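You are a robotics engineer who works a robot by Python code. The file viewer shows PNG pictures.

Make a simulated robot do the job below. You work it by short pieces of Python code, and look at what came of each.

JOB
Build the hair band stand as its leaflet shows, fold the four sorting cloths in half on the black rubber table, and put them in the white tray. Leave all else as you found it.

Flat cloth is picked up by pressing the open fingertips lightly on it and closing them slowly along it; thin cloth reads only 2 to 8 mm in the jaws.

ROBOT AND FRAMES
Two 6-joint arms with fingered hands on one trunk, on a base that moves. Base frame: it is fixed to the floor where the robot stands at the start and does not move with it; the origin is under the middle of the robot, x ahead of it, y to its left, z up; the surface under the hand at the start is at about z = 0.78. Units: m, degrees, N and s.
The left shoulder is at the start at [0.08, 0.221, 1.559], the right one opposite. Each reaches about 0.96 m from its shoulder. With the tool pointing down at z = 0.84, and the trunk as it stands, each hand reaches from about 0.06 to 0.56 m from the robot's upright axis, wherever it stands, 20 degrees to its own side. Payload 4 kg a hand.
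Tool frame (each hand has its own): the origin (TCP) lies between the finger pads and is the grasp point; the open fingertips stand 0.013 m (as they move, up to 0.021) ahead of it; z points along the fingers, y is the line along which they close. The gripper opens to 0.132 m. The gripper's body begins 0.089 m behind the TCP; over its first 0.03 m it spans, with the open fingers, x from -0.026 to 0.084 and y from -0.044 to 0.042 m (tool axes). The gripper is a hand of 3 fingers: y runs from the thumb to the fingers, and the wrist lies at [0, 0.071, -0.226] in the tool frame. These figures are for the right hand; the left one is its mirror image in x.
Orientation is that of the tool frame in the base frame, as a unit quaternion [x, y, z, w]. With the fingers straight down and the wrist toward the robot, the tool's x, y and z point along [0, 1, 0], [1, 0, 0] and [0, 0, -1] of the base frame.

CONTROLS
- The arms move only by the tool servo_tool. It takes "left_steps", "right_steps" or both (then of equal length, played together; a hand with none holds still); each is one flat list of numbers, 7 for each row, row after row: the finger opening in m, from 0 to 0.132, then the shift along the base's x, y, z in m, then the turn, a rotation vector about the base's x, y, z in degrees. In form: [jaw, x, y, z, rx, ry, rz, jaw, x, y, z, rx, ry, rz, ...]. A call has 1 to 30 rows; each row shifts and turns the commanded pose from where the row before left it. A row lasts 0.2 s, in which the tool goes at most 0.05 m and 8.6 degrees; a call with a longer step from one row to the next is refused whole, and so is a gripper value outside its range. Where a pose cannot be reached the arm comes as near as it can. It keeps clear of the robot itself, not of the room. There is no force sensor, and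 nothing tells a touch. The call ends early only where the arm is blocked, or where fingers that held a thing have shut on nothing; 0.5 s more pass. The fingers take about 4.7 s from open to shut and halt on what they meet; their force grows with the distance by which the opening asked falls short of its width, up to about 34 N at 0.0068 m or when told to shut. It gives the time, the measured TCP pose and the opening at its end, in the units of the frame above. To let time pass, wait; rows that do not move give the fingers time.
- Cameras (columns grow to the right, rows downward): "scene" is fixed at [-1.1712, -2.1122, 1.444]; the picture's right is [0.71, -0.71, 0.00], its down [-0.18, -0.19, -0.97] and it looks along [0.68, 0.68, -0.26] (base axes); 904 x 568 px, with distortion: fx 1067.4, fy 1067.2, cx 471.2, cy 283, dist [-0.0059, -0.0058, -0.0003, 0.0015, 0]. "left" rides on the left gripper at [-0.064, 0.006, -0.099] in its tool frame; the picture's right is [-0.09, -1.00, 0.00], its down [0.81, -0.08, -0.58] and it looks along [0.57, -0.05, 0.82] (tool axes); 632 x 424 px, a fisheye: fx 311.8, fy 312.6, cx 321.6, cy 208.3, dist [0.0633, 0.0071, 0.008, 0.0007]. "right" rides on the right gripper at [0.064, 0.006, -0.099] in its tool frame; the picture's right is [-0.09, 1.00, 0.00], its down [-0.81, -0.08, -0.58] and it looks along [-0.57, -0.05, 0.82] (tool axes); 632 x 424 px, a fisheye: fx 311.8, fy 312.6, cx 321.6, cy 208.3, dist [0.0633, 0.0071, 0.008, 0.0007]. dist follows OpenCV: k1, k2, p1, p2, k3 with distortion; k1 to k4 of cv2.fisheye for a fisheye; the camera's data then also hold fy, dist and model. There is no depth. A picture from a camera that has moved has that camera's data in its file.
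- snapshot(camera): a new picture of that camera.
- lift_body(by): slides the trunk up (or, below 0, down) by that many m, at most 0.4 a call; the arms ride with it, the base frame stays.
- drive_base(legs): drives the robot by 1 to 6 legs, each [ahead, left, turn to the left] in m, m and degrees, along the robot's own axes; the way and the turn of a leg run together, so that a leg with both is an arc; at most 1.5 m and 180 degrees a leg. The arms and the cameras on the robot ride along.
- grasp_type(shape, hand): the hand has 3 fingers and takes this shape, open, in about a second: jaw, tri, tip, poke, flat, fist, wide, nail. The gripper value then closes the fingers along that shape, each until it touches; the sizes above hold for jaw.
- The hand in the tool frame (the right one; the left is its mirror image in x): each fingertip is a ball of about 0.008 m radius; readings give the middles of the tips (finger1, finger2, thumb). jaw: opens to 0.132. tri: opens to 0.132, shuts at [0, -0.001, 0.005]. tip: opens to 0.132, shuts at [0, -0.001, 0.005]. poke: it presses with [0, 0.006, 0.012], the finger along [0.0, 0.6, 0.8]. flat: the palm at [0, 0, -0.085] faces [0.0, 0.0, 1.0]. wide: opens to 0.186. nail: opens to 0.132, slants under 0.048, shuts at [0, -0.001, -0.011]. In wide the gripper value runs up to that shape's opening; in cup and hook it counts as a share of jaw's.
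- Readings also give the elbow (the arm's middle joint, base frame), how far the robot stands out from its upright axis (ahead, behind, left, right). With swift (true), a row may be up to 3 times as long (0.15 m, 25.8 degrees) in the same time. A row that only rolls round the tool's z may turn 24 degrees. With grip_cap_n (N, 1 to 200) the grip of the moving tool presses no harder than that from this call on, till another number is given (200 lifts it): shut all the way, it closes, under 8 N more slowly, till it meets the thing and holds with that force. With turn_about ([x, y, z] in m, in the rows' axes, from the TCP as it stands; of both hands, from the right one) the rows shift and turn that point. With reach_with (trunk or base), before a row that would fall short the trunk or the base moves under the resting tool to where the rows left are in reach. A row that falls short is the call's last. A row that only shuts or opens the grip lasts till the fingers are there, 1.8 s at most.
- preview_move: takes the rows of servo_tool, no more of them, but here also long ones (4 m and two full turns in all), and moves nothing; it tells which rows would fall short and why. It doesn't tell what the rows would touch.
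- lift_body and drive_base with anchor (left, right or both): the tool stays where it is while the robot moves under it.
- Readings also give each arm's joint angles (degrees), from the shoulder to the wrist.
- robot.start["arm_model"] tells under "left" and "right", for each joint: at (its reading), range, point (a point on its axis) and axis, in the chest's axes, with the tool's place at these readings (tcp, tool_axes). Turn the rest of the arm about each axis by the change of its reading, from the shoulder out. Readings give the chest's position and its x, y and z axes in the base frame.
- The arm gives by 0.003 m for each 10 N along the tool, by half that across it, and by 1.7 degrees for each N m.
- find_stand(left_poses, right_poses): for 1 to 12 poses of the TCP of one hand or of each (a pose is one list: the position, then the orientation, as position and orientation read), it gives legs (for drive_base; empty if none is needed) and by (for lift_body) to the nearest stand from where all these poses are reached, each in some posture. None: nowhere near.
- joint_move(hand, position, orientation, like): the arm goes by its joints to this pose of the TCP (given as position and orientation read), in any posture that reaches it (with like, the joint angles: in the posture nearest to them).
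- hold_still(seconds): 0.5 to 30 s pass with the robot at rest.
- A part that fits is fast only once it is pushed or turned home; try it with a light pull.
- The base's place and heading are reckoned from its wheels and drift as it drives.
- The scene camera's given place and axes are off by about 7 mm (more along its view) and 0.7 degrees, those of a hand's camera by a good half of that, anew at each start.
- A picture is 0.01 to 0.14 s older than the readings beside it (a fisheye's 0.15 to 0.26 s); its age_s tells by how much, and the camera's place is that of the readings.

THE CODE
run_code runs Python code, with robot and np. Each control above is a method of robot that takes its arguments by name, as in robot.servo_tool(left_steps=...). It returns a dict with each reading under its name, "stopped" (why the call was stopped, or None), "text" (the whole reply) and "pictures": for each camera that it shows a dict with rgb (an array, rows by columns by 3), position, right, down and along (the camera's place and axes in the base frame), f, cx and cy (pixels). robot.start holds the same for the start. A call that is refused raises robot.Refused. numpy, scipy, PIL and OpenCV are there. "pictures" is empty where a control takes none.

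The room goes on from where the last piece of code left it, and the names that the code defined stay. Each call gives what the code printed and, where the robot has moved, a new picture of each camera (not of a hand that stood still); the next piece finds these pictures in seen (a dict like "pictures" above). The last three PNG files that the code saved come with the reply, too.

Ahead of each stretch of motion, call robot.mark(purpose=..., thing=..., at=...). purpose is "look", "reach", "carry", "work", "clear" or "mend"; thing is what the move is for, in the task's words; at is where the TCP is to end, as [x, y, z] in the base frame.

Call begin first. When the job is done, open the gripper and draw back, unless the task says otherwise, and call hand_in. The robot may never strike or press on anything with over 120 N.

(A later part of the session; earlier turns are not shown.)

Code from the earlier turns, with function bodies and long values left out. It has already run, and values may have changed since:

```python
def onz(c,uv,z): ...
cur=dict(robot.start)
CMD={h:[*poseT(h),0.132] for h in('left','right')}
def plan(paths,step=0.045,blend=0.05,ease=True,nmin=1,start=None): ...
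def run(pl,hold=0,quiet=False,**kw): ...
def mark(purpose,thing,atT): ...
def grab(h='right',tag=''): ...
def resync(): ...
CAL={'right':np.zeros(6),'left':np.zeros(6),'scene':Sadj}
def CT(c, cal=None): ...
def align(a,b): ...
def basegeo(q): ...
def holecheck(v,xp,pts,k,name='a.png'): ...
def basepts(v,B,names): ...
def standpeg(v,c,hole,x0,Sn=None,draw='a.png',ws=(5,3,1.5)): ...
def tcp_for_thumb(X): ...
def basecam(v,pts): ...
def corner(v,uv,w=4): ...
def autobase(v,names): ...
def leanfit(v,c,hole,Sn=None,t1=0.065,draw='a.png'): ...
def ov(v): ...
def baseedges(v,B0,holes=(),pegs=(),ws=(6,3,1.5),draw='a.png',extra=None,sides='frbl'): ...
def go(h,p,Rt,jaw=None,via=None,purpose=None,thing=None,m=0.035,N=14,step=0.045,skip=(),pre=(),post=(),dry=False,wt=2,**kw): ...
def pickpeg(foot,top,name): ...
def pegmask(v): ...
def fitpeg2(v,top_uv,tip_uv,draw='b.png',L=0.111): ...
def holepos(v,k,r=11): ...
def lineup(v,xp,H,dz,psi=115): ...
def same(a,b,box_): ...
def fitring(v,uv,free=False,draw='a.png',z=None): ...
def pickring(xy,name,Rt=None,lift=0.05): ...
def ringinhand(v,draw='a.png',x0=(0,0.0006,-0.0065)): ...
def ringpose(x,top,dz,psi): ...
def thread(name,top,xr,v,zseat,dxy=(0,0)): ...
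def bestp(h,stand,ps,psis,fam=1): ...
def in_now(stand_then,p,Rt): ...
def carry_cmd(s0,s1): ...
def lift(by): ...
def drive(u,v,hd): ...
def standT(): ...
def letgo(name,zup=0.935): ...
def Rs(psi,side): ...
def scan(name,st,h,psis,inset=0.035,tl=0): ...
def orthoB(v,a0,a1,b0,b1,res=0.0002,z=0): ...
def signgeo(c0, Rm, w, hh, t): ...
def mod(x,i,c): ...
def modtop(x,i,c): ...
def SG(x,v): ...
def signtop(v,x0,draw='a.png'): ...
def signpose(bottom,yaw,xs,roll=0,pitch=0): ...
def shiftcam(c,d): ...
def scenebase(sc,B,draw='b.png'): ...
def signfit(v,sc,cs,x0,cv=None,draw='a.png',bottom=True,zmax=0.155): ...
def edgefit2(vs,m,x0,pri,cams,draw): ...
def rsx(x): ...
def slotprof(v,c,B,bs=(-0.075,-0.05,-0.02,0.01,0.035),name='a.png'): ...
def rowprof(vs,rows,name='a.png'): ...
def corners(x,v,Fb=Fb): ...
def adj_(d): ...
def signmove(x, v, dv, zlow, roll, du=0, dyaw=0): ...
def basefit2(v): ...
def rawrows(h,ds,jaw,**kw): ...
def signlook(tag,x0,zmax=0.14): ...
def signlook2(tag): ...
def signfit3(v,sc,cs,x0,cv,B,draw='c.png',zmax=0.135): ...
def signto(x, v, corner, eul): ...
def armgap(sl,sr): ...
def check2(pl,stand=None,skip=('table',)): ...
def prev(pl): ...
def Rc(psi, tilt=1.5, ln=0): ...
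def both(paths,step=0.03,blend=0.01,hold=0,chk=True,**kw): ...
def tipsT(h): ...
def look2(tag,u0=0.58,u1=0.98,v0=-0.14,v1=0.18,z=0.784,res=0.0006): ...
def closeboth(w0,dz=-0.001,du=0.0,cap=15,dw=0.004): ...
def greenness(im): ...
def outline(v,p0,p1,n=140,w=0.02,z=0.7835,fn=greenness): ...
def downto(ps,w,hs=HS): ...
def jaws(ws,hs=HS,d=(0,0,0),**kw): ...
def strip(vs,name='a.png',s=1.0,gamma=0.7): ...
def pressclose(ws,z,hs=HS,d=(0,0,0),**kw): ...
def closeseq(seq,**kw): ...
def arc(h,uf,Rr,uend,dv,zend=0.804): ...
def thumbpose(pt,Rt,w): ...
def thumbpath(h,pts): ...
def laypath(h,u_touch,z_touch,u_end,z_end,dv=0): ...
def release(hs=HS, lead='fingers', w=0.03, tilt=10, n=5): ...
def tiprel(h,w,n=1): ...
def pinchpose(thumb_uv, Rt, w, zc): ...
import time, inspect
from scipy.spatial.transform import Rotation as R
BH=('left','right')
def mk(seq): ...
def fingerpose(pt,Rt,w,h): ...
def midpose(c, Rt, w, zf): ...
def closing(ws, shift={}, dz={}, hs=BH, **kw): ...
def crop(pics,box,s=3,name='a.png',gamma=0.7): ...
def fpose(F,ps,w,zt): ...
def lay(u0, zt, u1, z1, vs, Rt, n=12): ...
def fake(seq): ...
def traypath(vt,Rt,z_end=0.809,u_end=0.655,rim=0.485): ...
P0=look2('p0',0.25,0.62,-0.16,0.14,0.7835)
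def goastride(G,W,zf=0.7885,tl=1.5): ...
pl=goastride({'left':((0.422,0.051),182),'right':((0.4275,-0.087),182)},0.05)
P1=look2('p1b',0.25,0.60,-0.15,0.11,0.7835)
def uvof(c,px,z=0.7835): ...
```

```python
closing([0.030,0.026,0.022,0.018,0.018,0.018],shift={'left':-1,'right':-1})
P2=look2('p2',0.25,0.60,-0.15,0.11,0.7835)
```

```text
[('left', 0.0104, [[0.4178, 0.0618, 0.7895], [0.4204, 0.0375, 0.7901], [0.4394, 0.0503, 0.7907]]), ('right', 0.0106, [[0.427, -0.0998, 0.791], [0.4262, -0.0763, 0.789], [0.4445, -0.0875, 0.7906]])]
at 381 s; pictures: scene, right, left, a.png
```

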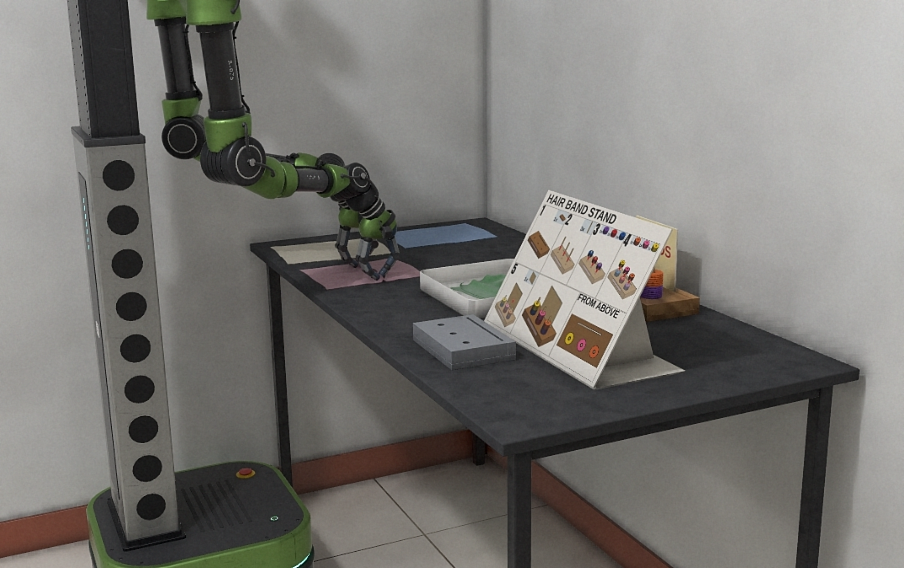

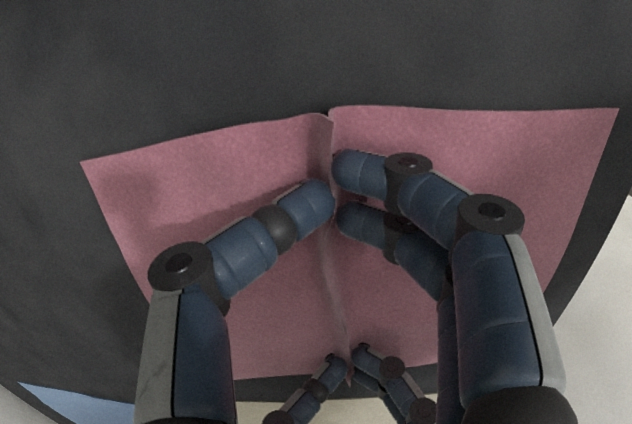

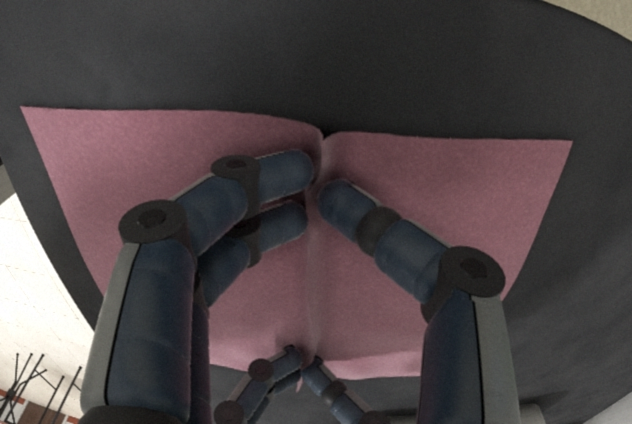

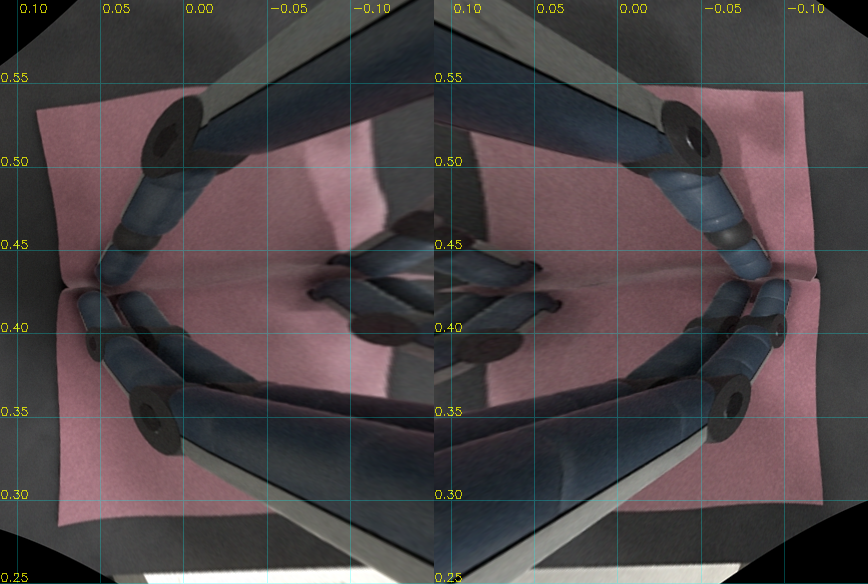

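```python
run(mk({h:[(CMD[h][0]+[0,0,0.0015],CMD[h][1],0.0)]*2 for h in BH}),quiet=True)
print([cur[h+'_gripper_width'] for h in BH])
vs={'left':0.051,'right':-0.087}; R3=Rc(180.9)
pl=plan({h:[(CMD[h][0]+[0.003,0,0.03],CMD[h][1],0.0),(np.array([0.46,vs[h],0.90]),R3,0.0),(np.array([0.482,vs[h],0.952]),R3,0.0)] for h in BH},step=0.02)
check2(pl); prev(pl)
mark('work','pink sorting cloth',[0.482,0.051,0.952])
run(pl,hold=1)
sc=robot.snapshot(camera='scene')['pictures']['scene']['rgb']
crop([sc],(310,150,480,310),5,'b.png')
pts=[(0.465,0.935),(0.44,0.915),(0.37,0.85),(0.325,0.812),(0.302,0.803)]
pl=plan({h:[(np.array([u,vs[h],z]),R3,0.0) for u,z in pts] for h in BH},step=0.02); check2(pl); prev(pl)
```

```text
[0.0052, 0.0074]
left 10 rows; col 0.092@2 joint 14.436@10 sing 47.909@0 | max dq 3.0 end [-22.   2.   0. 105. -14. -71. 158.]
right 10 rows; tray 0.096@0 col 0.095@2 joint 15.857@10 sing 47.487@0 | max dq 3.0 end [-24.   2.   0. 105. -15. -72. 156.]
arm gap 0.044@7
left at [0.4821 0.0494 0.9523] psi -179.3 err mm [ 0.1 -1.6  0.3] deg [ 0.15  0.09 -0.23] jaw 0.0047 q [-22.5, 2.0, 0.0, 105.2, -14.5, -71.3, -157.5] chest z 1.4897
right at [ 0.4817 -0.0887  0.9517] psi -179.3 err mm [-0.3 -1.7 -0.3] deg [ 0.15  0.09 -0.23] jaw 0.0074 q [-23.4, 1.9, 0.0, 105.1, -15.1, -71.5, -156.1] chest z 1.4897
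left 14 rows; col 0.073@8 joint 14.464@0 sing 52.421@14 | max dq 3.0 end [-39. -21.   0. 101. -29. -52. 129.]
right 14 rows; col 0.076@8 joint 15.906@0 sing 54.326@14 | max dq 3.0 end [-42. -20.   0. 101. -31. -54. 126.]
arm gap 0.044@0
at 386 s; pictures: scene, right, left, b.png
```

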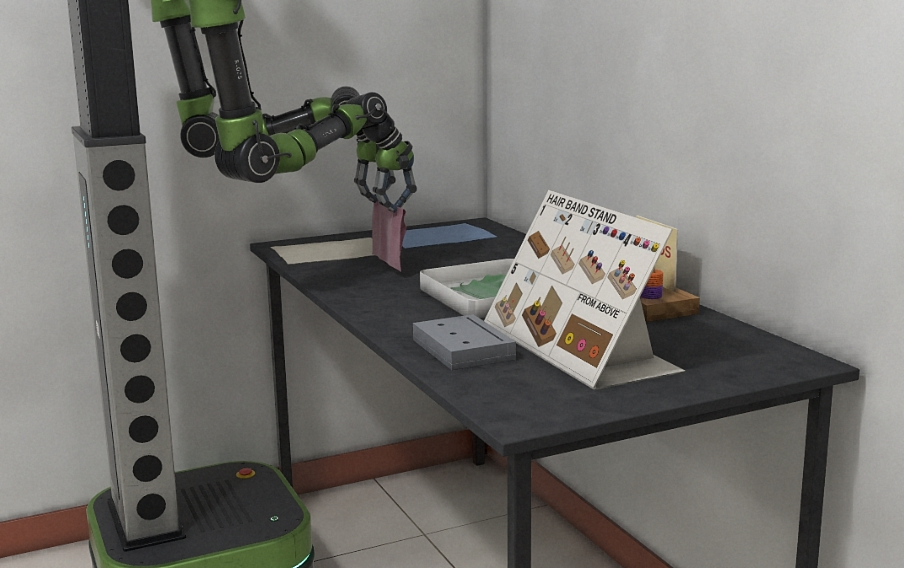

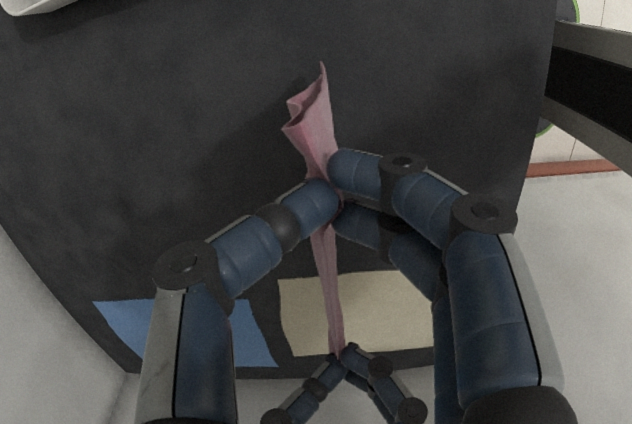

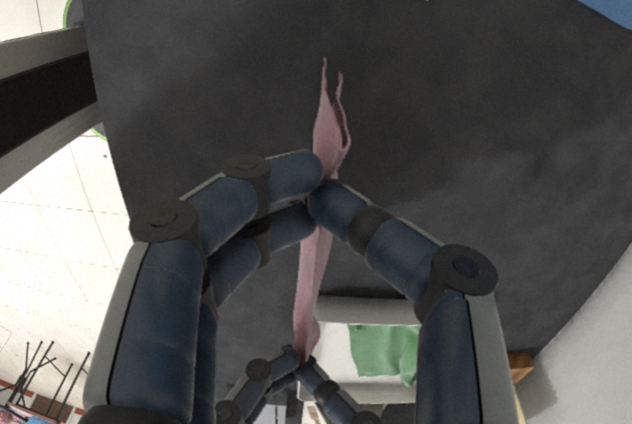

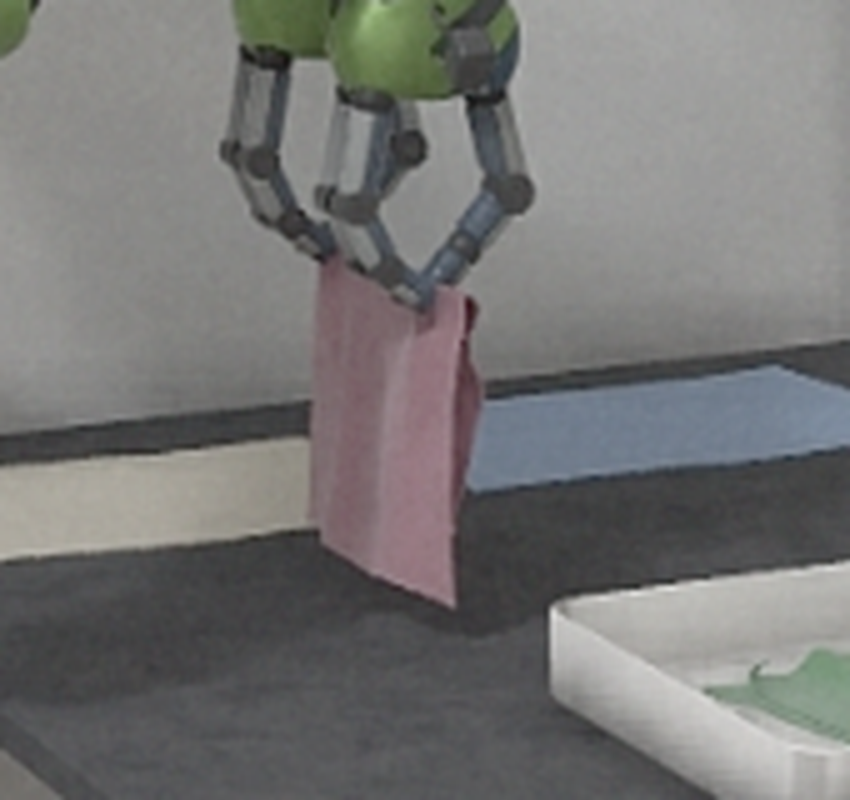

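```python
mark('work','pink sorting cloth',[0.302,0.051,0.803])
run(pl,hold=2)
P3=look2('p3',0.25,0.52,-0.15,0.11,0.785)
```

```text
left at [0.3018 0.0496 0.8032] psi -179.2 err mm [-0.2 -1.4  0.2] deg [ 0.09 -0.01 -0.07] jaw 0.0047 q [-39.0, -21.0, 0.0, 101.2, -29.6, -52.5, -128.8] chest z 1.4897
right at [ 0.3013 -0.0887  0.8033] psi -179.3 err mm [-0.7 -1.7  0.3] deg [ 0.09 -0.01 -0.23] jaw 0.0074 q [-41.6, -20.2, 0.0, 100.7, -30.8, -54.0, -125.7] chest z 1.4897
at 389 s; pictures: scene, right, left, a.png
```

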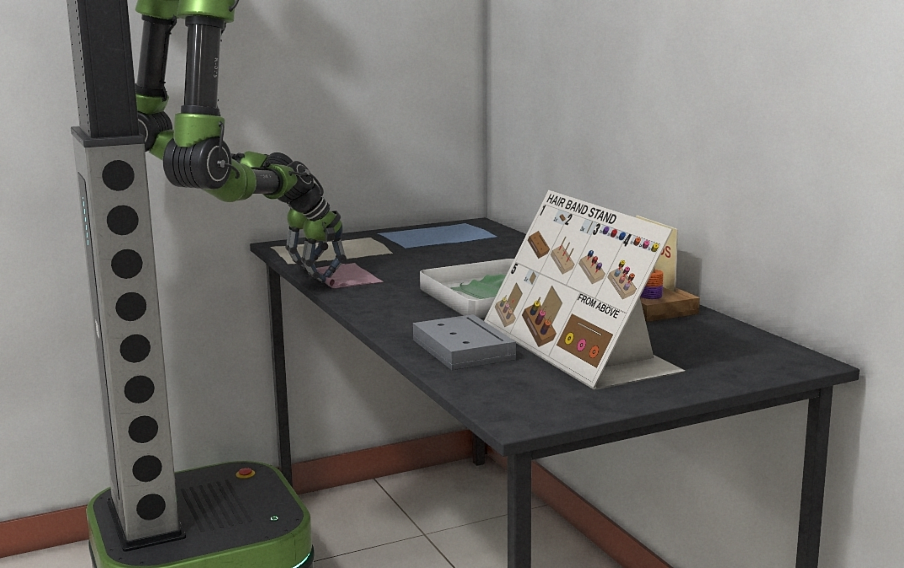

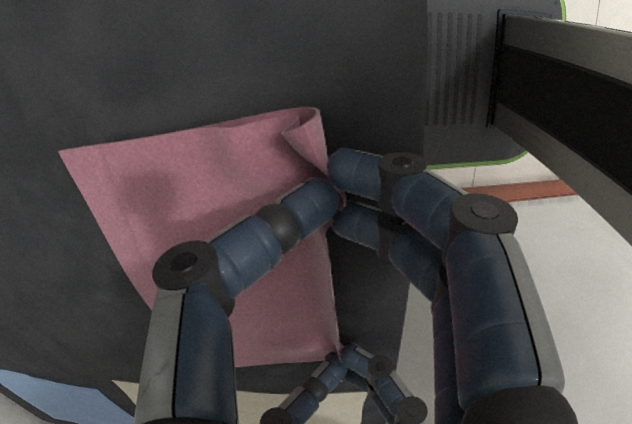

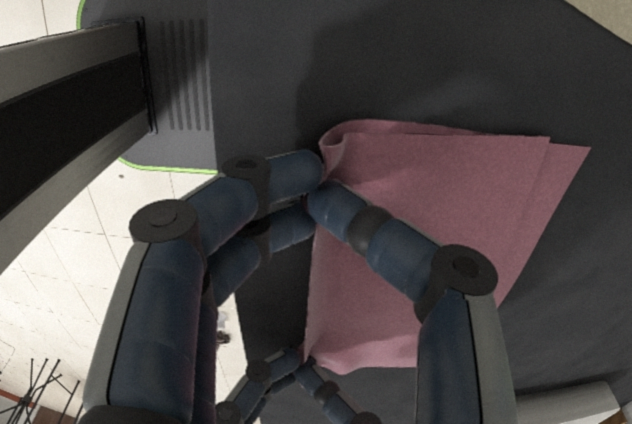

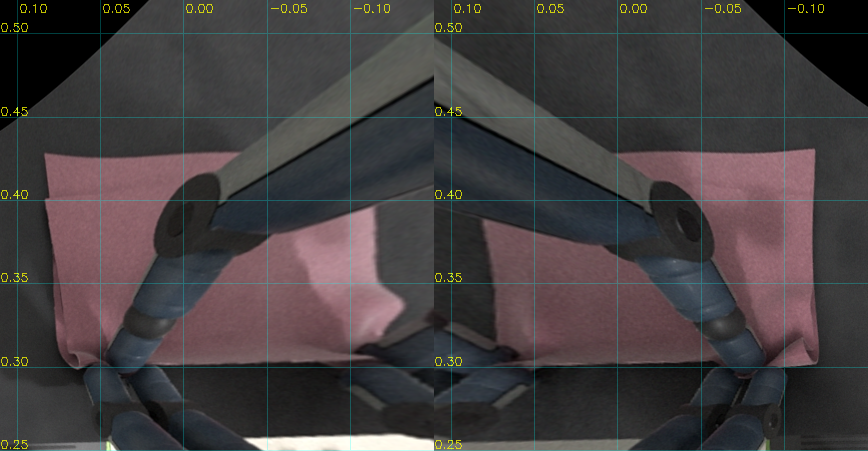

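```python
print([np.round(tipsT(h),4).tolist() for h in BH])
FP={h:np.r_[tipsT(h)[:2,:2].mean(0),0.7900] for h in BH}
for h in BH: FP[h][1]=CMD[h][0][1]-0.0002
seq={}
for h in BH:
    p,Rt,_=CMD[h]; w0=cur[h+'_gripper_width']
    a=fpose(FP[h],180.9,0.004,0.7908)
    seq[h]=[((p+a[0])/2,Rt,0.0),(a[0],Rt,0.0),(a[0],Rt,0.0)]+[fpose(FP[h],180.9,w,0.7908) for w in (0.014,0.019,0.024,0.029,0.034,0.038,0.038,0.038)]
pl=mk(seq); check2(pl)
mark('work','pink sorting cloth',seq['left'][-1][0])
run(pl)
print([np.round(tipsT(h),4).tolist() for h in BH])
P4=look2('p4',0.25,0.52,-0.15,0.11,0.785)
```

```text
[[[0.2953, 0.0618, 0.8005], [0.2954, 0.0378, 0.7998], [0.308, 0.0498, 0.8023]], [[0.2949, -0.1002, 0.8005], [0.2942, -0.0769, 0.8008], [0.3087, -0.0883, 0.8025]]]
left 11 rows; col 0.083@9 joint 41.124@9 sing 49.757@9 | max dq 2.0 end [-36. -19.   0.  98. -29. -50. 131.]
right 11 rows; col 0.086@9 joint 44.523@9 sing 51.551@9 | max dq 2.0 end [-39. -18.   0.  97. -31. -52. 127.]
arm gap 0.044@0
left at [0.3231 0.0502 0.7961] psi -179.3 err mm [ 0.7 -1.1  1.6] deg [-0.02 -0.51 -0.23] jaw 0.0396 q [-36.5, -18.9, 0.0, 98.2, -30.0, -49.5, -130.1] chest z 1.4898
right at [ 0.3214 -0.0885  0.7953] psi -179.3 err mm [-0.2 -1.7  0.8] deg [ 0.18 -0.23 -0.23] jaw 0.0394 q [-39.2, -18.1, 0.0, 97.5, -31.2, -51.1, -126.8] chest z 1.4898
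[[[0.2958, 0.0615, 0.7906], [0.2958, 0.0377, 0.791], [0.3555, 0.0509, 0.7913]], [[0.2941, -0.1009, 0.789], [0.295, -0.0772, 0.7908], [0.352, -0.0871, 0.7914]]]
at 392 s; pictures: scene, right, left, a.png
```

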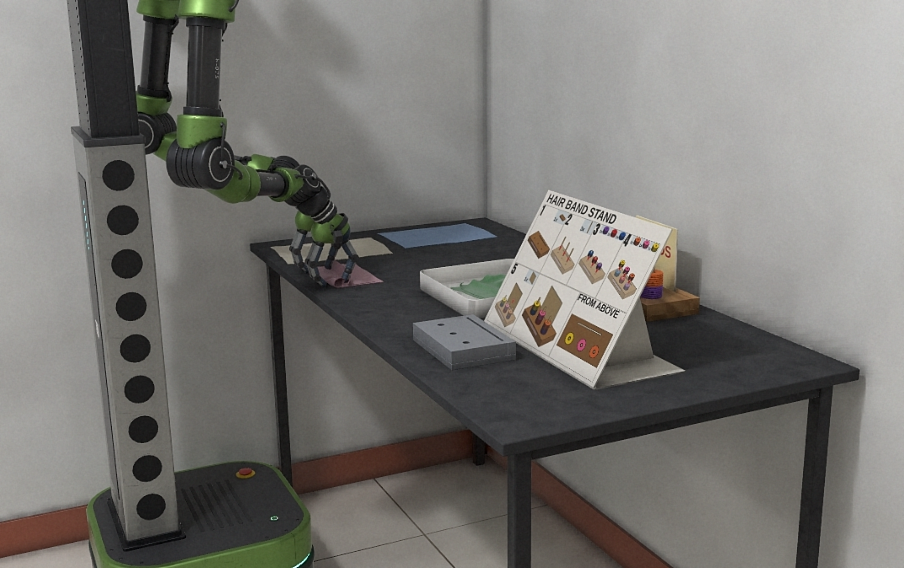

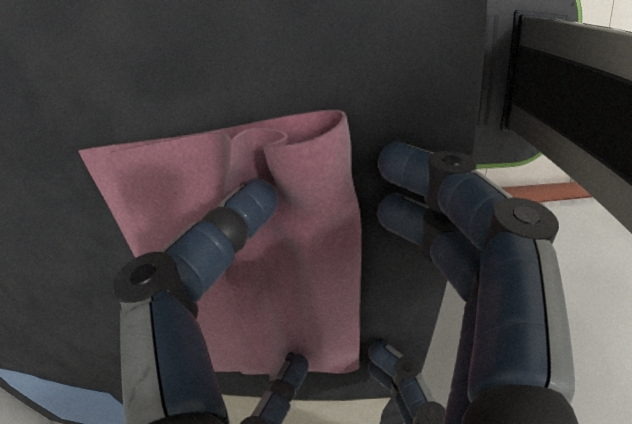

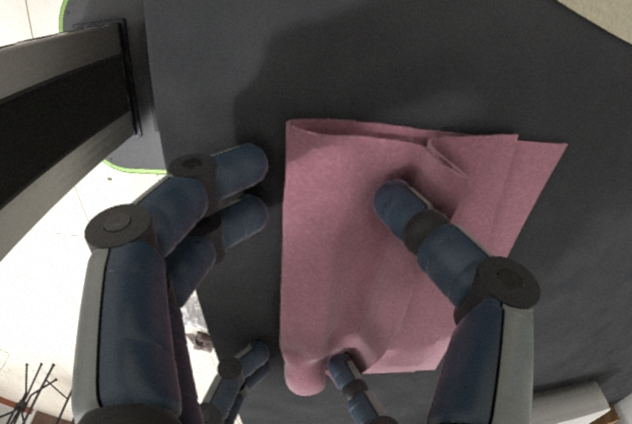

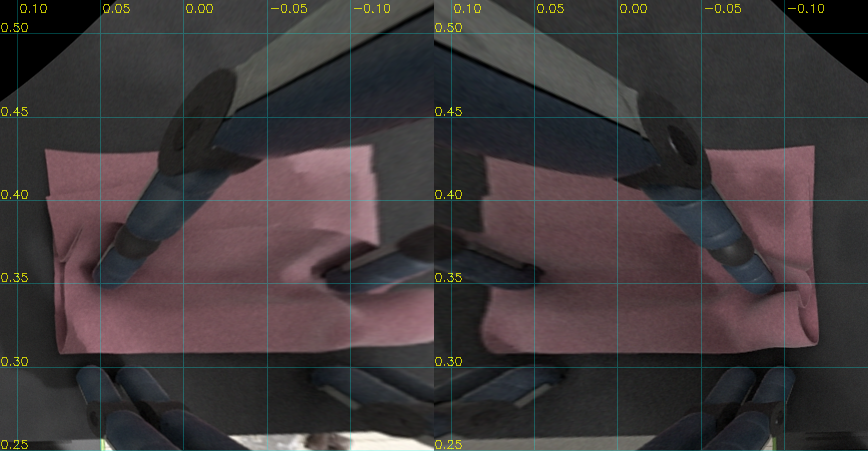

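```python
seq={}
for h in BH:
    p,Rt,w0=CMD[h]; Fq=np.array([0.296 if h=='left' else 0.298,FP[h][1],0.7888])
    a=fpose(Fq,180.9,0.025,0.7905)
    seq[h]=[(p+[0,0,0.008],Rt,w0),(p+[-0.002,0,0.018],Rt,0.033),(a[0]+[0,0,0.02],a[1],0.028),(a[0]+[0,0,0.016],a[1],0.025),(a[0]+[0,0,0.008],a[1],0.025),(a[0]+[0,0,0.002],a[1],0.025),a,a]
pl=mk(seq); check2(pl)
mark('reach','pink sorting cloth',seq['left'][-1][0])
run(pl)
print([np.round(tipsT(h),4).tolist() for h in BH])
pics=[robot.snapshot(camera=h)['pictures'][h]['rgb'] for h in BH]
closing([0.0215,0.018,0.018,0.018],shift={'left':-0.3,'right':-0.3})
pics+=[robot.snapshot(camera=h)['pictures'][h]['rgb'] for h in BH]
crop(pics[:2],(200,80,470,260),3,'a.png'); crop(pics[2:],(200,80,470,260),3,'b.png')
```

```text
left 8 rows; col 0.083@0 joint 39.725@2 sing 49.001@7 | max dq 3.0 end [-38. -20.   0.  98. -32. -49. 127.]
right 8 rows; col 0.086@0 joint 43.058@2 sing 50.801@7 | max dq 2.0 end [-41. -18.   0.  97. -33. -51. 125.]
arm gap 0.044@0
left at [0.3163 0.0498 0.7952] psi -179.3 err mm [-0.1 -1.3  1.3] deg [ 0.06 -0.07 -0.23] jaw 0.0244 q [-38.1, -19.9, 0.0, 98.6, -32.3, -49.1, -127.0] chest z 1.4898
right at [ 0.3177 -0.0885  0.7947] psi -179.3 err mm [-0.7 -1.6  0.8] deg [ 0.19  0.12 -0.23] jaw 0.0252 q [-40.3, -18.8, 0.0, 97.7, -33.0, -50.7, -124.6] chest z 1.4898
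[[[0.2949, 0.0611, 0.7899], [0.2967, 0.0383, 0.7891], [0.3379, 0.05, 0.7919]], [[0.2983, -0.1005, 0.7897], [0.2971, -0.0763, 0.7897], [0.339, -0.0877, 0.7907]]]
[('left', 0.0179, [[0.299, 0.0613, 0.7899], [0.3008, 0.0376, 0.7895], [0.3343, 0.0502, 0.7912]]), ('right', 0.0173, [[0.3028, -0.1011, 0.7899], [0.3022, -0.078, 0.7896], [0.3368, -0.0877, 0.7906]])]
at 396 s; pictures: scene, right, left, a.png, b.png
```

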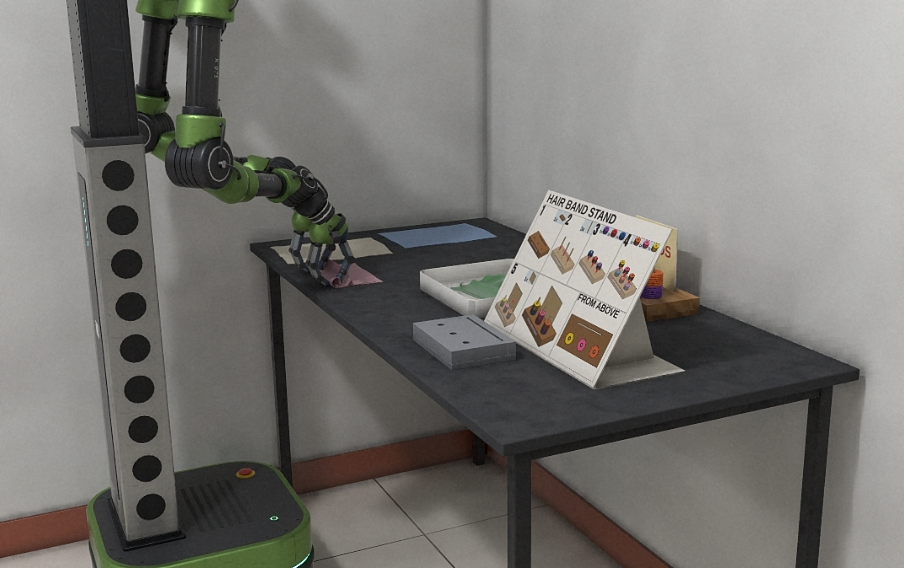

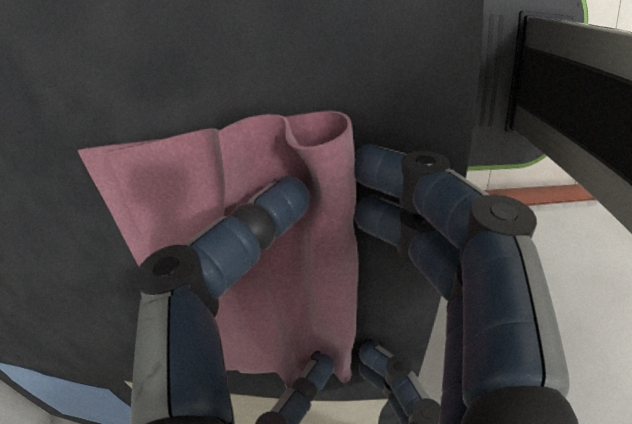

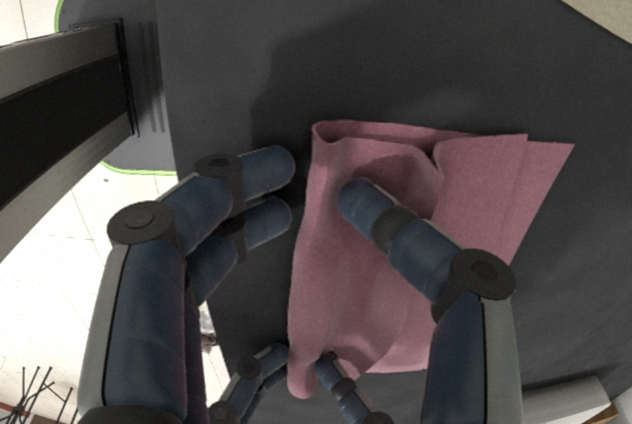

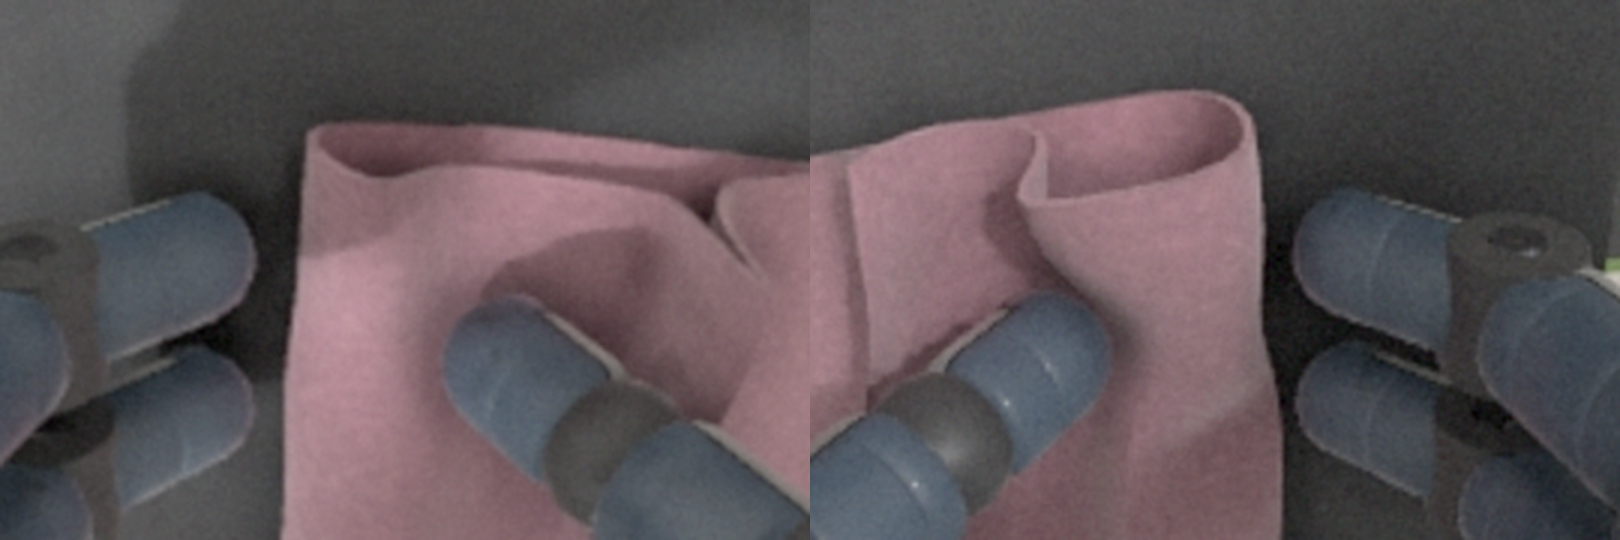

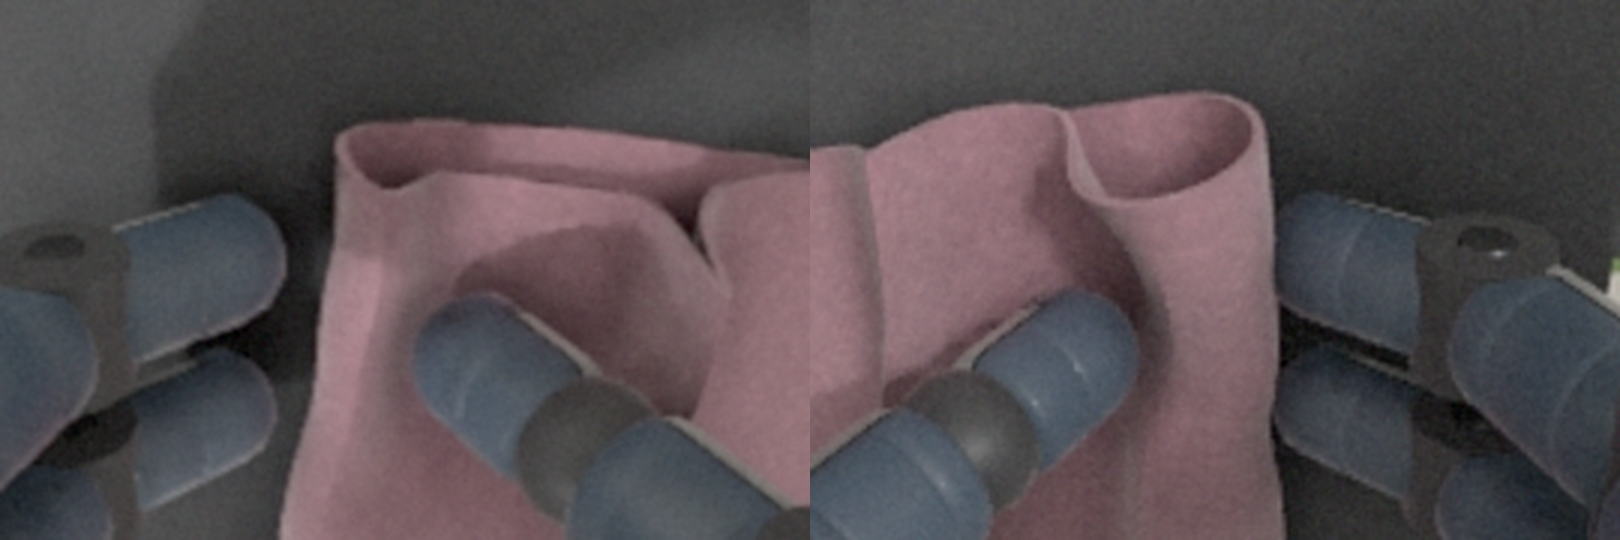

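```python
seq={}
for h in BH:
    p,Rt,w0=CMD[h]; d=np.array([1,0.016,0])
    seq[h]=[(p+d*0.003,Rt,0.0145),(p+d*0.006,Rt,0.0145),(p+d*0.007,Rt,0.0),(p+d*0.007,Rt,0.0),(p+d*0.007,Rt,0.0)]
run(mk(seq),quiet=True); print([cur[h+'_gripper_width'] for h in BH])
pics=[robot.snapshot(camera=h)['pictures'][h]['rgb'] for h in BH]
crop(pics,(200,80,470,260),3,'a.png')
mark('carry','pink sorting cloth',[0.34,0.051,0.97])
pl=plan({h:[(CMD[h][0]+[0.002,0,0.03],R3,0.0),(np.array([0.335,vs[h],0.90]),R3,0.0),(np.array([0.30,vs[h],0.975]),R3,0.0)] for h in BH},step=0.02)
check2(pl); prev(pl)
run(pl,hold=2)
sc=robot.snapshot(camera='scene')['pictures']['scene']['rgb']
crop([sc],(250,150,420,310),5,'b.png')
```

```text
[0.0, 0.0068]
left 11 rows; col 0.082@4 joint 16.115@11 sing 48.566@0 | max dq 4.0 end [-39. -22.   0. 131. -23. -78. 143.]
right 11 rows; col 0.084@4 joint 17.138@11 sing 50.338@0 | max dq 4.0 end [-42. -21.   0. 130. -25. -80. 140.]
arm gap 0.044@11
left at [0.3003 0.0497 0.9753] psi -179.3 err mm [ 0.3 -1.3  0.3] deg [-0.1   0.12 -0.23] jaw 0.0 q [-39.0, -22.1, 0.0, 131.0, -23.4, -78.1, -142.7] chest z 1.4897
right at [ 0.2999 -0.0887  0.9755] psi -179.3 err mm [-0.1 -1.7  0.5] deg [-0.14 -0.13 -0.23] jaw 0.0055 q [-42.0, -20.9, 0.0, 130.2, -25.3, -79.8, -139.9] chest z 1.4897
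at 401 s; pictures: scene, right, left, a.png, b.png
```

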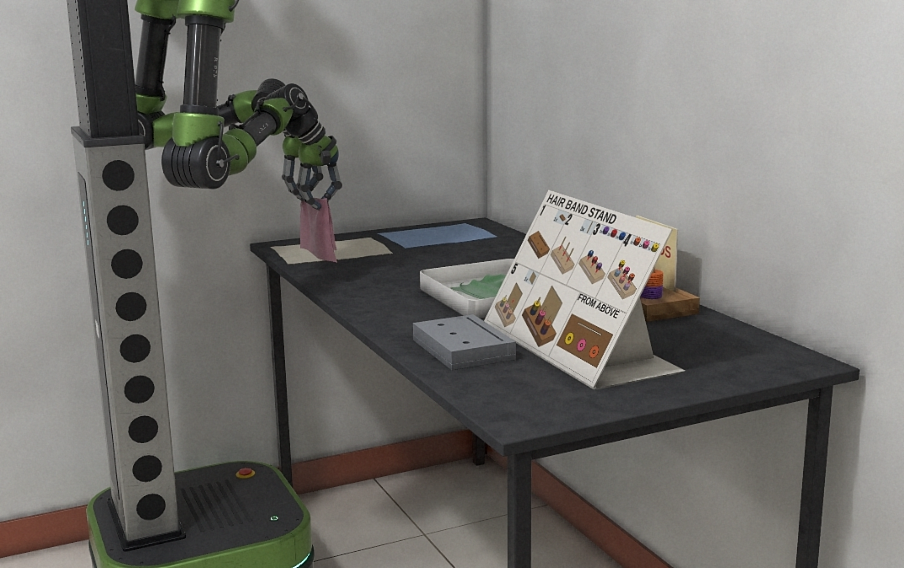

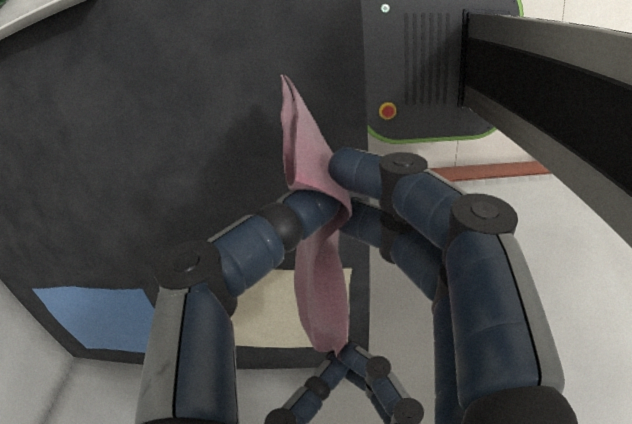

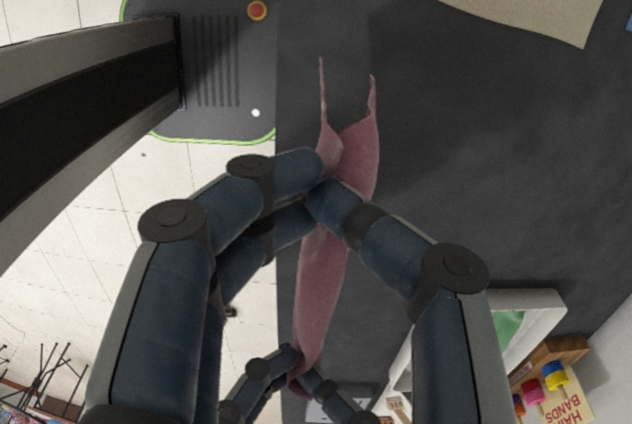

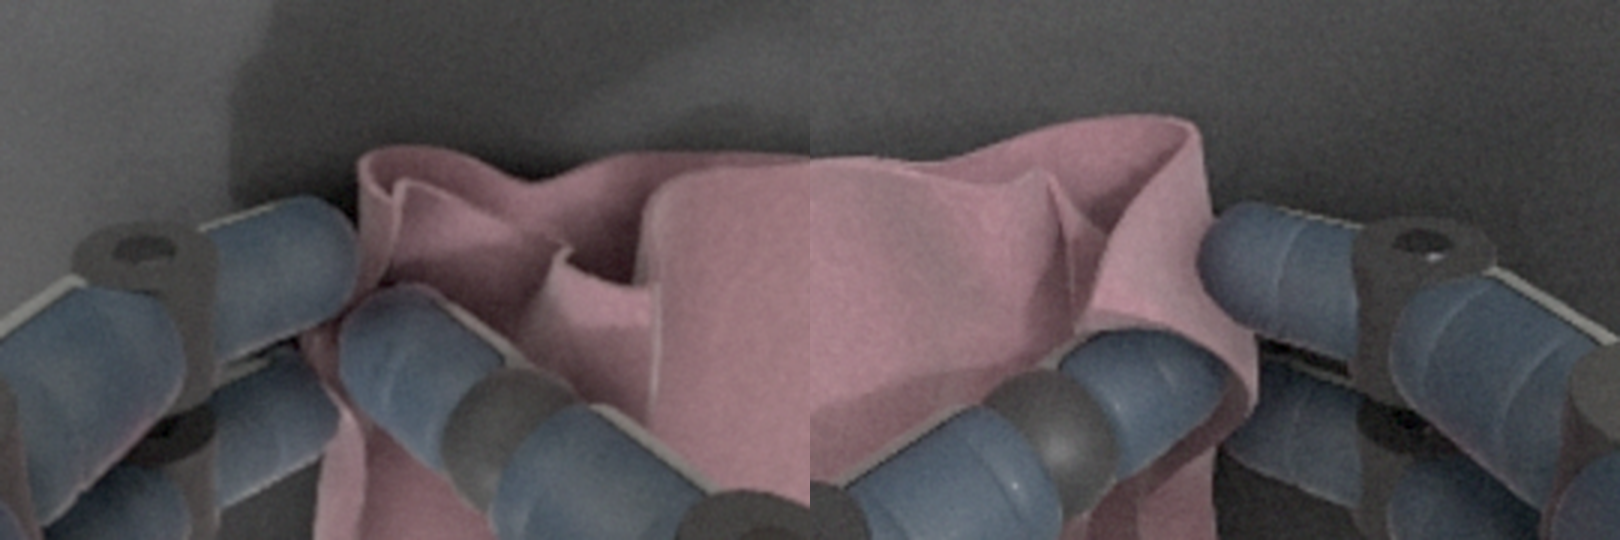

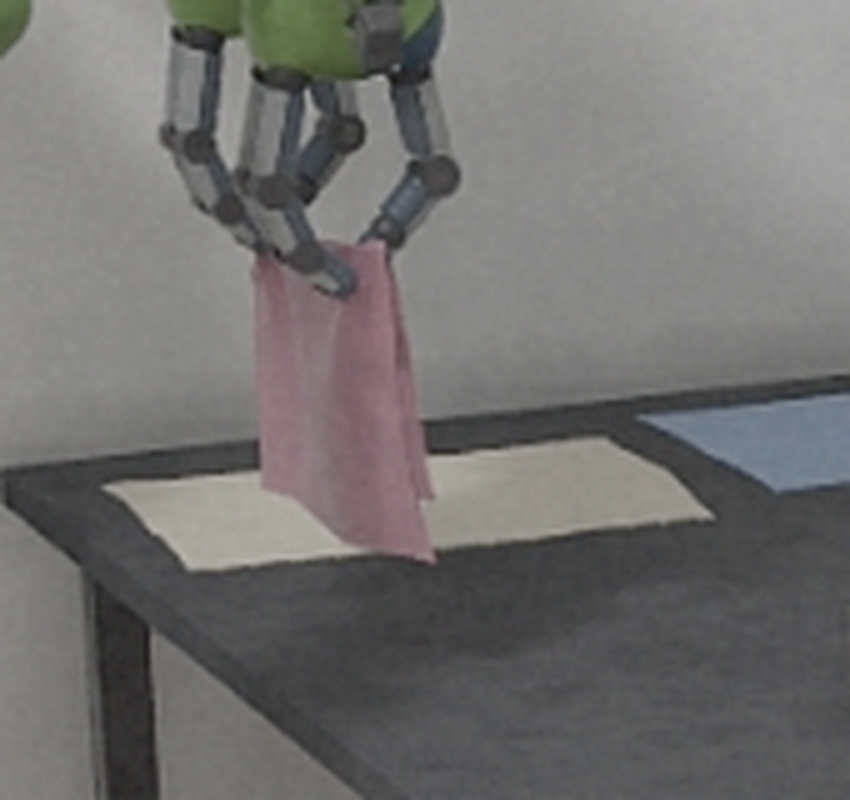

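```python
S=robot.snapshot(camera='scene')['pictures']['scene']
PL=robot.snapshot(camera='left')['pictures']['left']; PR=robot.snapshot(camera='right')['pictures']['right']
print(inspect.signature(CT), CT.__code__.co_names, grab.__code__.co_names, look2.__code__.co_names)
def rayT(pic,px):
    c=CT(pic); a=onz(c,px,0.9)[0]; b=onz(c,px,0.8)[0]; d=(b-a)/np.linalg.norm(b-a); return a,d
def tri(r1,r2):
    A=np.c_[r1[1],-r2[1]]; t=np.linalg.lstsq(A,r2[0]-r1[0],rcond=None)[0]
    a=r1[0]+t[0]*r1[1]; b=r2[0]+t[1]*r2[1]; return np.round((a+b)/2,4),round(float(np.linalg.norm(a-b)),4)
sp=lambda x,y:(250+x/5,150+y/5)
try:
    print('near right',tri(rayT(S,sp(434,562)),rayT(PR,(284,76))))
    print('far right',tri(rayT(S,sp(434,498)),rayT(PR,(282,76))))
    print('as far left',tri(rayT(S,sp(434,498)),rayT(PL,(372,74))))
    print('near left',tri(rayT(S,sp(262,490)),rayT(PL,(322,57))))
    print('top right',tri(rayT(S,sp(385,243)),rayT(PR,(291,190))))
except Exception as e: print('err',e)
crop([S['rgb']],(290,185,350,275),10,'a.png',gamma=1)
crop([PR['rgb'],PL['rgb']],(240,40,420,400),3,'b.png')
```

```text
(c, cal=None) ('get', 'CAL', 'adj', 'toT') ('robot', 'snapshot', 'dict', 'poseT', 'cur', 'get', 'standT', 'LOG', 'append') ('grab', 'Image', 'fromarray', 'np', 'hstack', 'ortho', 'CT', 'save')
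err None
at 402 s; pictures: a.png, b.png
```

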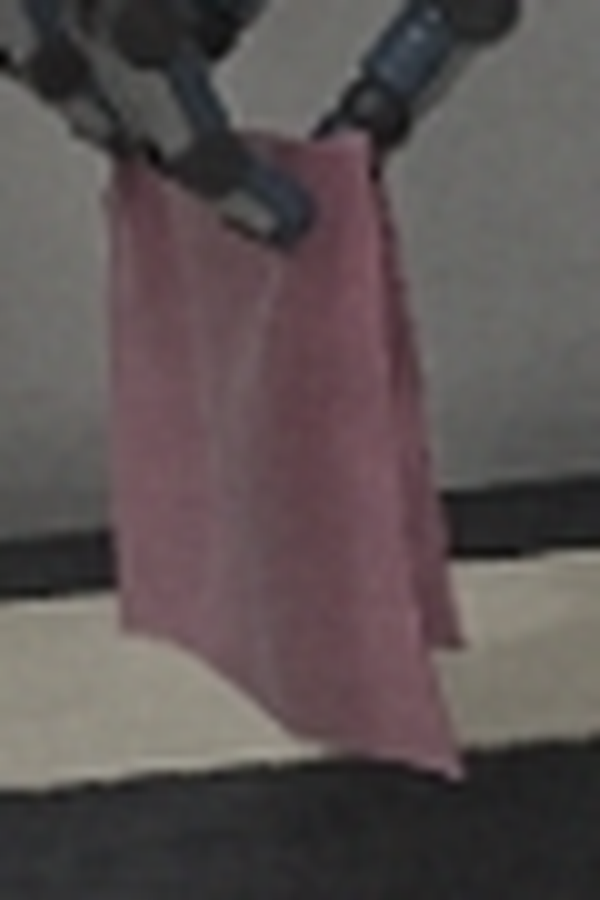

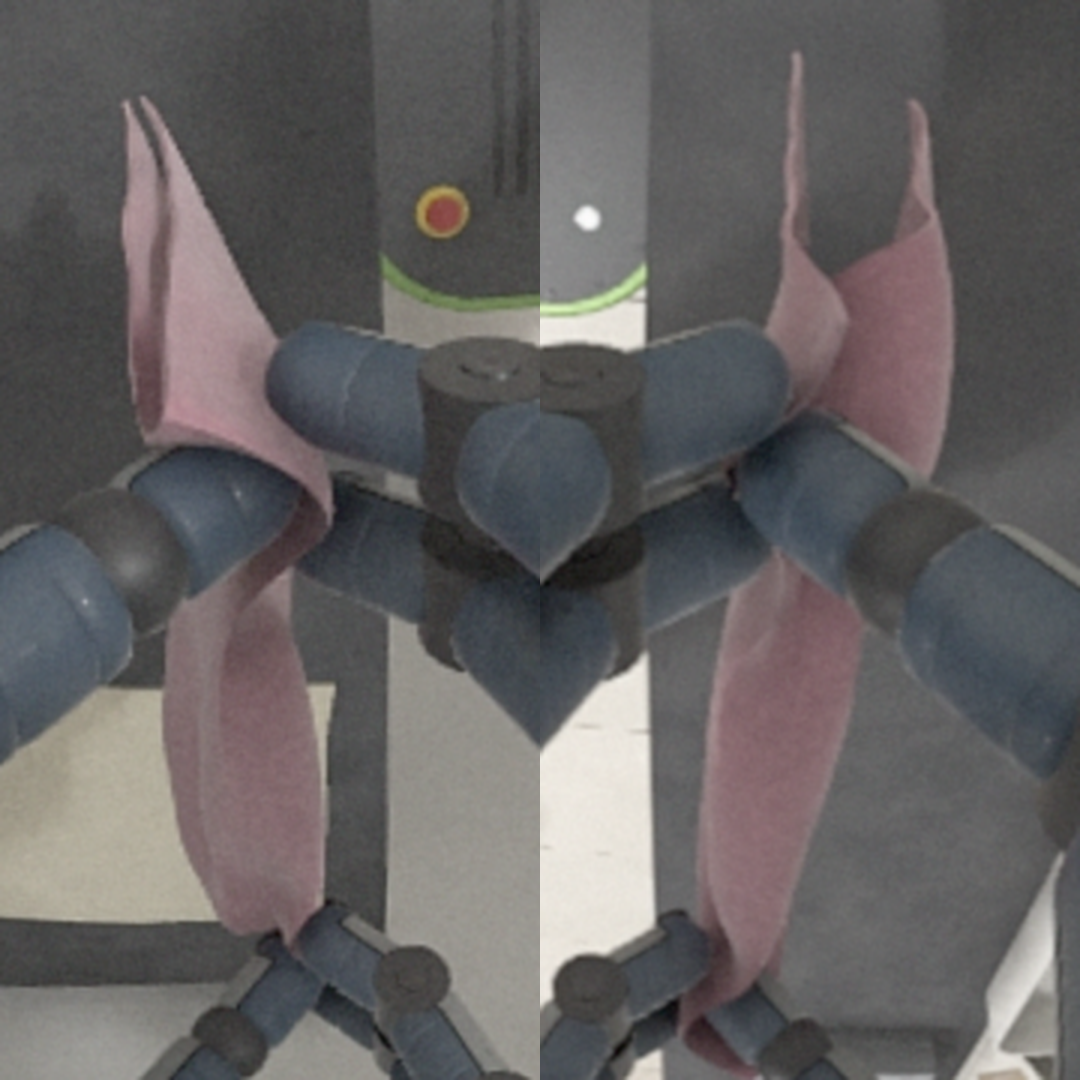

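```python
print(CAL.keys())
GL=grab('left','h1'); GR=grab('right','h1')
try:
    GS=grab('scene','h1')
except Exception as e:
    print('scene',repr(e)); GS=None
def rayT(g,px):
    c=CT(g); a=onz(c,px,0.9)[0]; b=onz(c,px,0.8)[0]; d=(b-a)/np.linalg.norm(b-a); return a,d
sp=lambda x,y:(290+x/10-0.5,185+y/10-0.5)
print('near right',tri(rayT(GS,sp(463,780)),rayT(GR,(287,72))))
print('far right',tri(rayT(GS,sp(466,648)),rayT(GR,(281.5,73.5))))
print('near left',tri(rayT(GS,sp(122,630)),rayT(GL,(325,57))))
print('top right',tri(rayT(GS,sp(367,135)),rayT(GR,(291,187))))
for z in (0.82,0.84,0.86,0.88):
    print(z,np.round(onz(CT(GL),(364.5,73),z),4),np.round(onz(CT(GL),(325,57),z),4))
```

```text
dict_keys(['right', 'left', 'scene'])
near right (array([ 0.3257, -0.1156,  0.8401]), 0.0056)
far right (array([ 0.3261, -0.1204,  0.872 ]), 0.0057)
near left (array([0.3015, 0.0793, 0.8363]), 0.0124)
top right (array([ 0.3135, -0.1044,  0.9893]), 0.0052)
0.82 [[0.3281 0.0701 0.82  ]] [[0.2955 0.0789 0.82  ]]
0.84 [[0.3256 0.0735 0.84  ]] [[0.2956 0.0816 0.84  ]]
0.86 [[0.3232 0.0769 0.86  ]] [[0.2957 0.0843 0.86  ]]
0.88 [[0.3207 0.0803 0.88  ]] [[0.2958 0.087  0.88  ]]
at 402 s; pictures: none, as the robot has not moved
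```

```python
pts=[(0.40,0.975),(0.47,0.965),(0.485,0.945),(0.47,0.925),(0.445,0.905),(0.385,0.85),(0.345,0.813),(0.322,0.802)]
pl=plan({h:[(np.array([u,vs[h],z]),R3,0.0) for u,z in pts] for h in BH},step=0.022); check2(pl); prev(pl)
mark('mend','pink sorting cloth',[0.322,0.051,0.802])
run(pl,hold=1)
run(release(lead='fingers',w=0.026,tilt=8))
ws={h:[(CMD[h][0]+[-0.004,0,0.015],CMD[h][1],0.026),(CMD[h][0]+[0.0,0,0.045],R3,0.026),(np.array([0.37,vs[h],0.865]),R3,0.026)] for h in BH}
pl=plan(ws,step=0.025); check2(pl)
run(pl,hold=2)
P5=look2('p5',0.25,0.52,-0.15,0.11,0.785)
```

```text
left 20 rows; col 0.074@16 joint 15.209@9 sing 51.455@20 | max dq 4.0 end [-36. -19.   0.  99. -27. -51. 133.]
right 20 rows; col 0.076@16 joint 16.732@9 sing 53.068@20 | max dq 4.0 end [-39. -18.   0.  98. -29. -53. 130.]
arm gap 0.044@16
left at [0.322  0.0496 0.8022] psi -179.3 err mm [ 0.  -1.4  0.2] deg [-0.1   0.12 -0.23] jaw 0.0 q [-35.9, -18.6, 0.0, 99.4, -27.6, -51.3, -132.5] chest z 1.4897
right at [ 0.3222 -0.0887  0.8028] psi -179.3 err mm [ 0.2 -1.7  0.8] deg [-0.14 -0.13 -0.23] jaw 0.0055 q [-38.6, -17.8, 0.0, 98.8, -29.4, -53.0, -129.2] chest z 1.4897
left at [0.3094 0.0498 0.8053] psi -179.3 err mm [ 0.5 -1.  -0.1] deg [-0.09 -0.23 -0.21] jaw 0.0262 q [-33.5, -16.8, 0.0, 99.7, -19.3, -58.0, -140.0] chest z 1.4897
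right at [ 0.3093 -0.089   0.806 ] psi -179.3 err mm [ 0.5 -1.8  0.6] deg [-0.02 -0.13 -0.21] jaw 0.0256 q [-36.0, -16.1, 0.0, 99.2, -20.6, -59.2, -136.9] chest z 1.4897
left 7 rows; col 0.073@7 joint 27.647@7 sing 58.372@0 | max dq 3.0 end [-30. -14.   0. 106. -21. -60. 144.]
right 7 rows; col 0.076@7 joint 30.215@7 sing 59.516@0 | max dq 3.0 end [-33. -13.   0. 106. -23. -61. 142.]
arm gap 0.044@7
left at [0.371  0.0497 0.8654] psi -179.3 err mm [ 1.  -1.3  0.4] deg [-0.06  0.38 -0.23] jaw 0.0264 q [-30.2, -13.9, 0.0, 106.4, -20.9, -59.9, -144.7] chest z 1.4897
right at [ 0.3704 -0.0888  0.8655] psi -179.3 err mm [ 0.4 -1.8  0.5] deg [-0.03  0.22 -0.23] jaw 0.0258 q [-32.4, -13.5, 0.0, 106.0, -22.5, -60.8, -142.0] chest z 1.4897
at 410 s; pictures: scene, right, left, a.png
```

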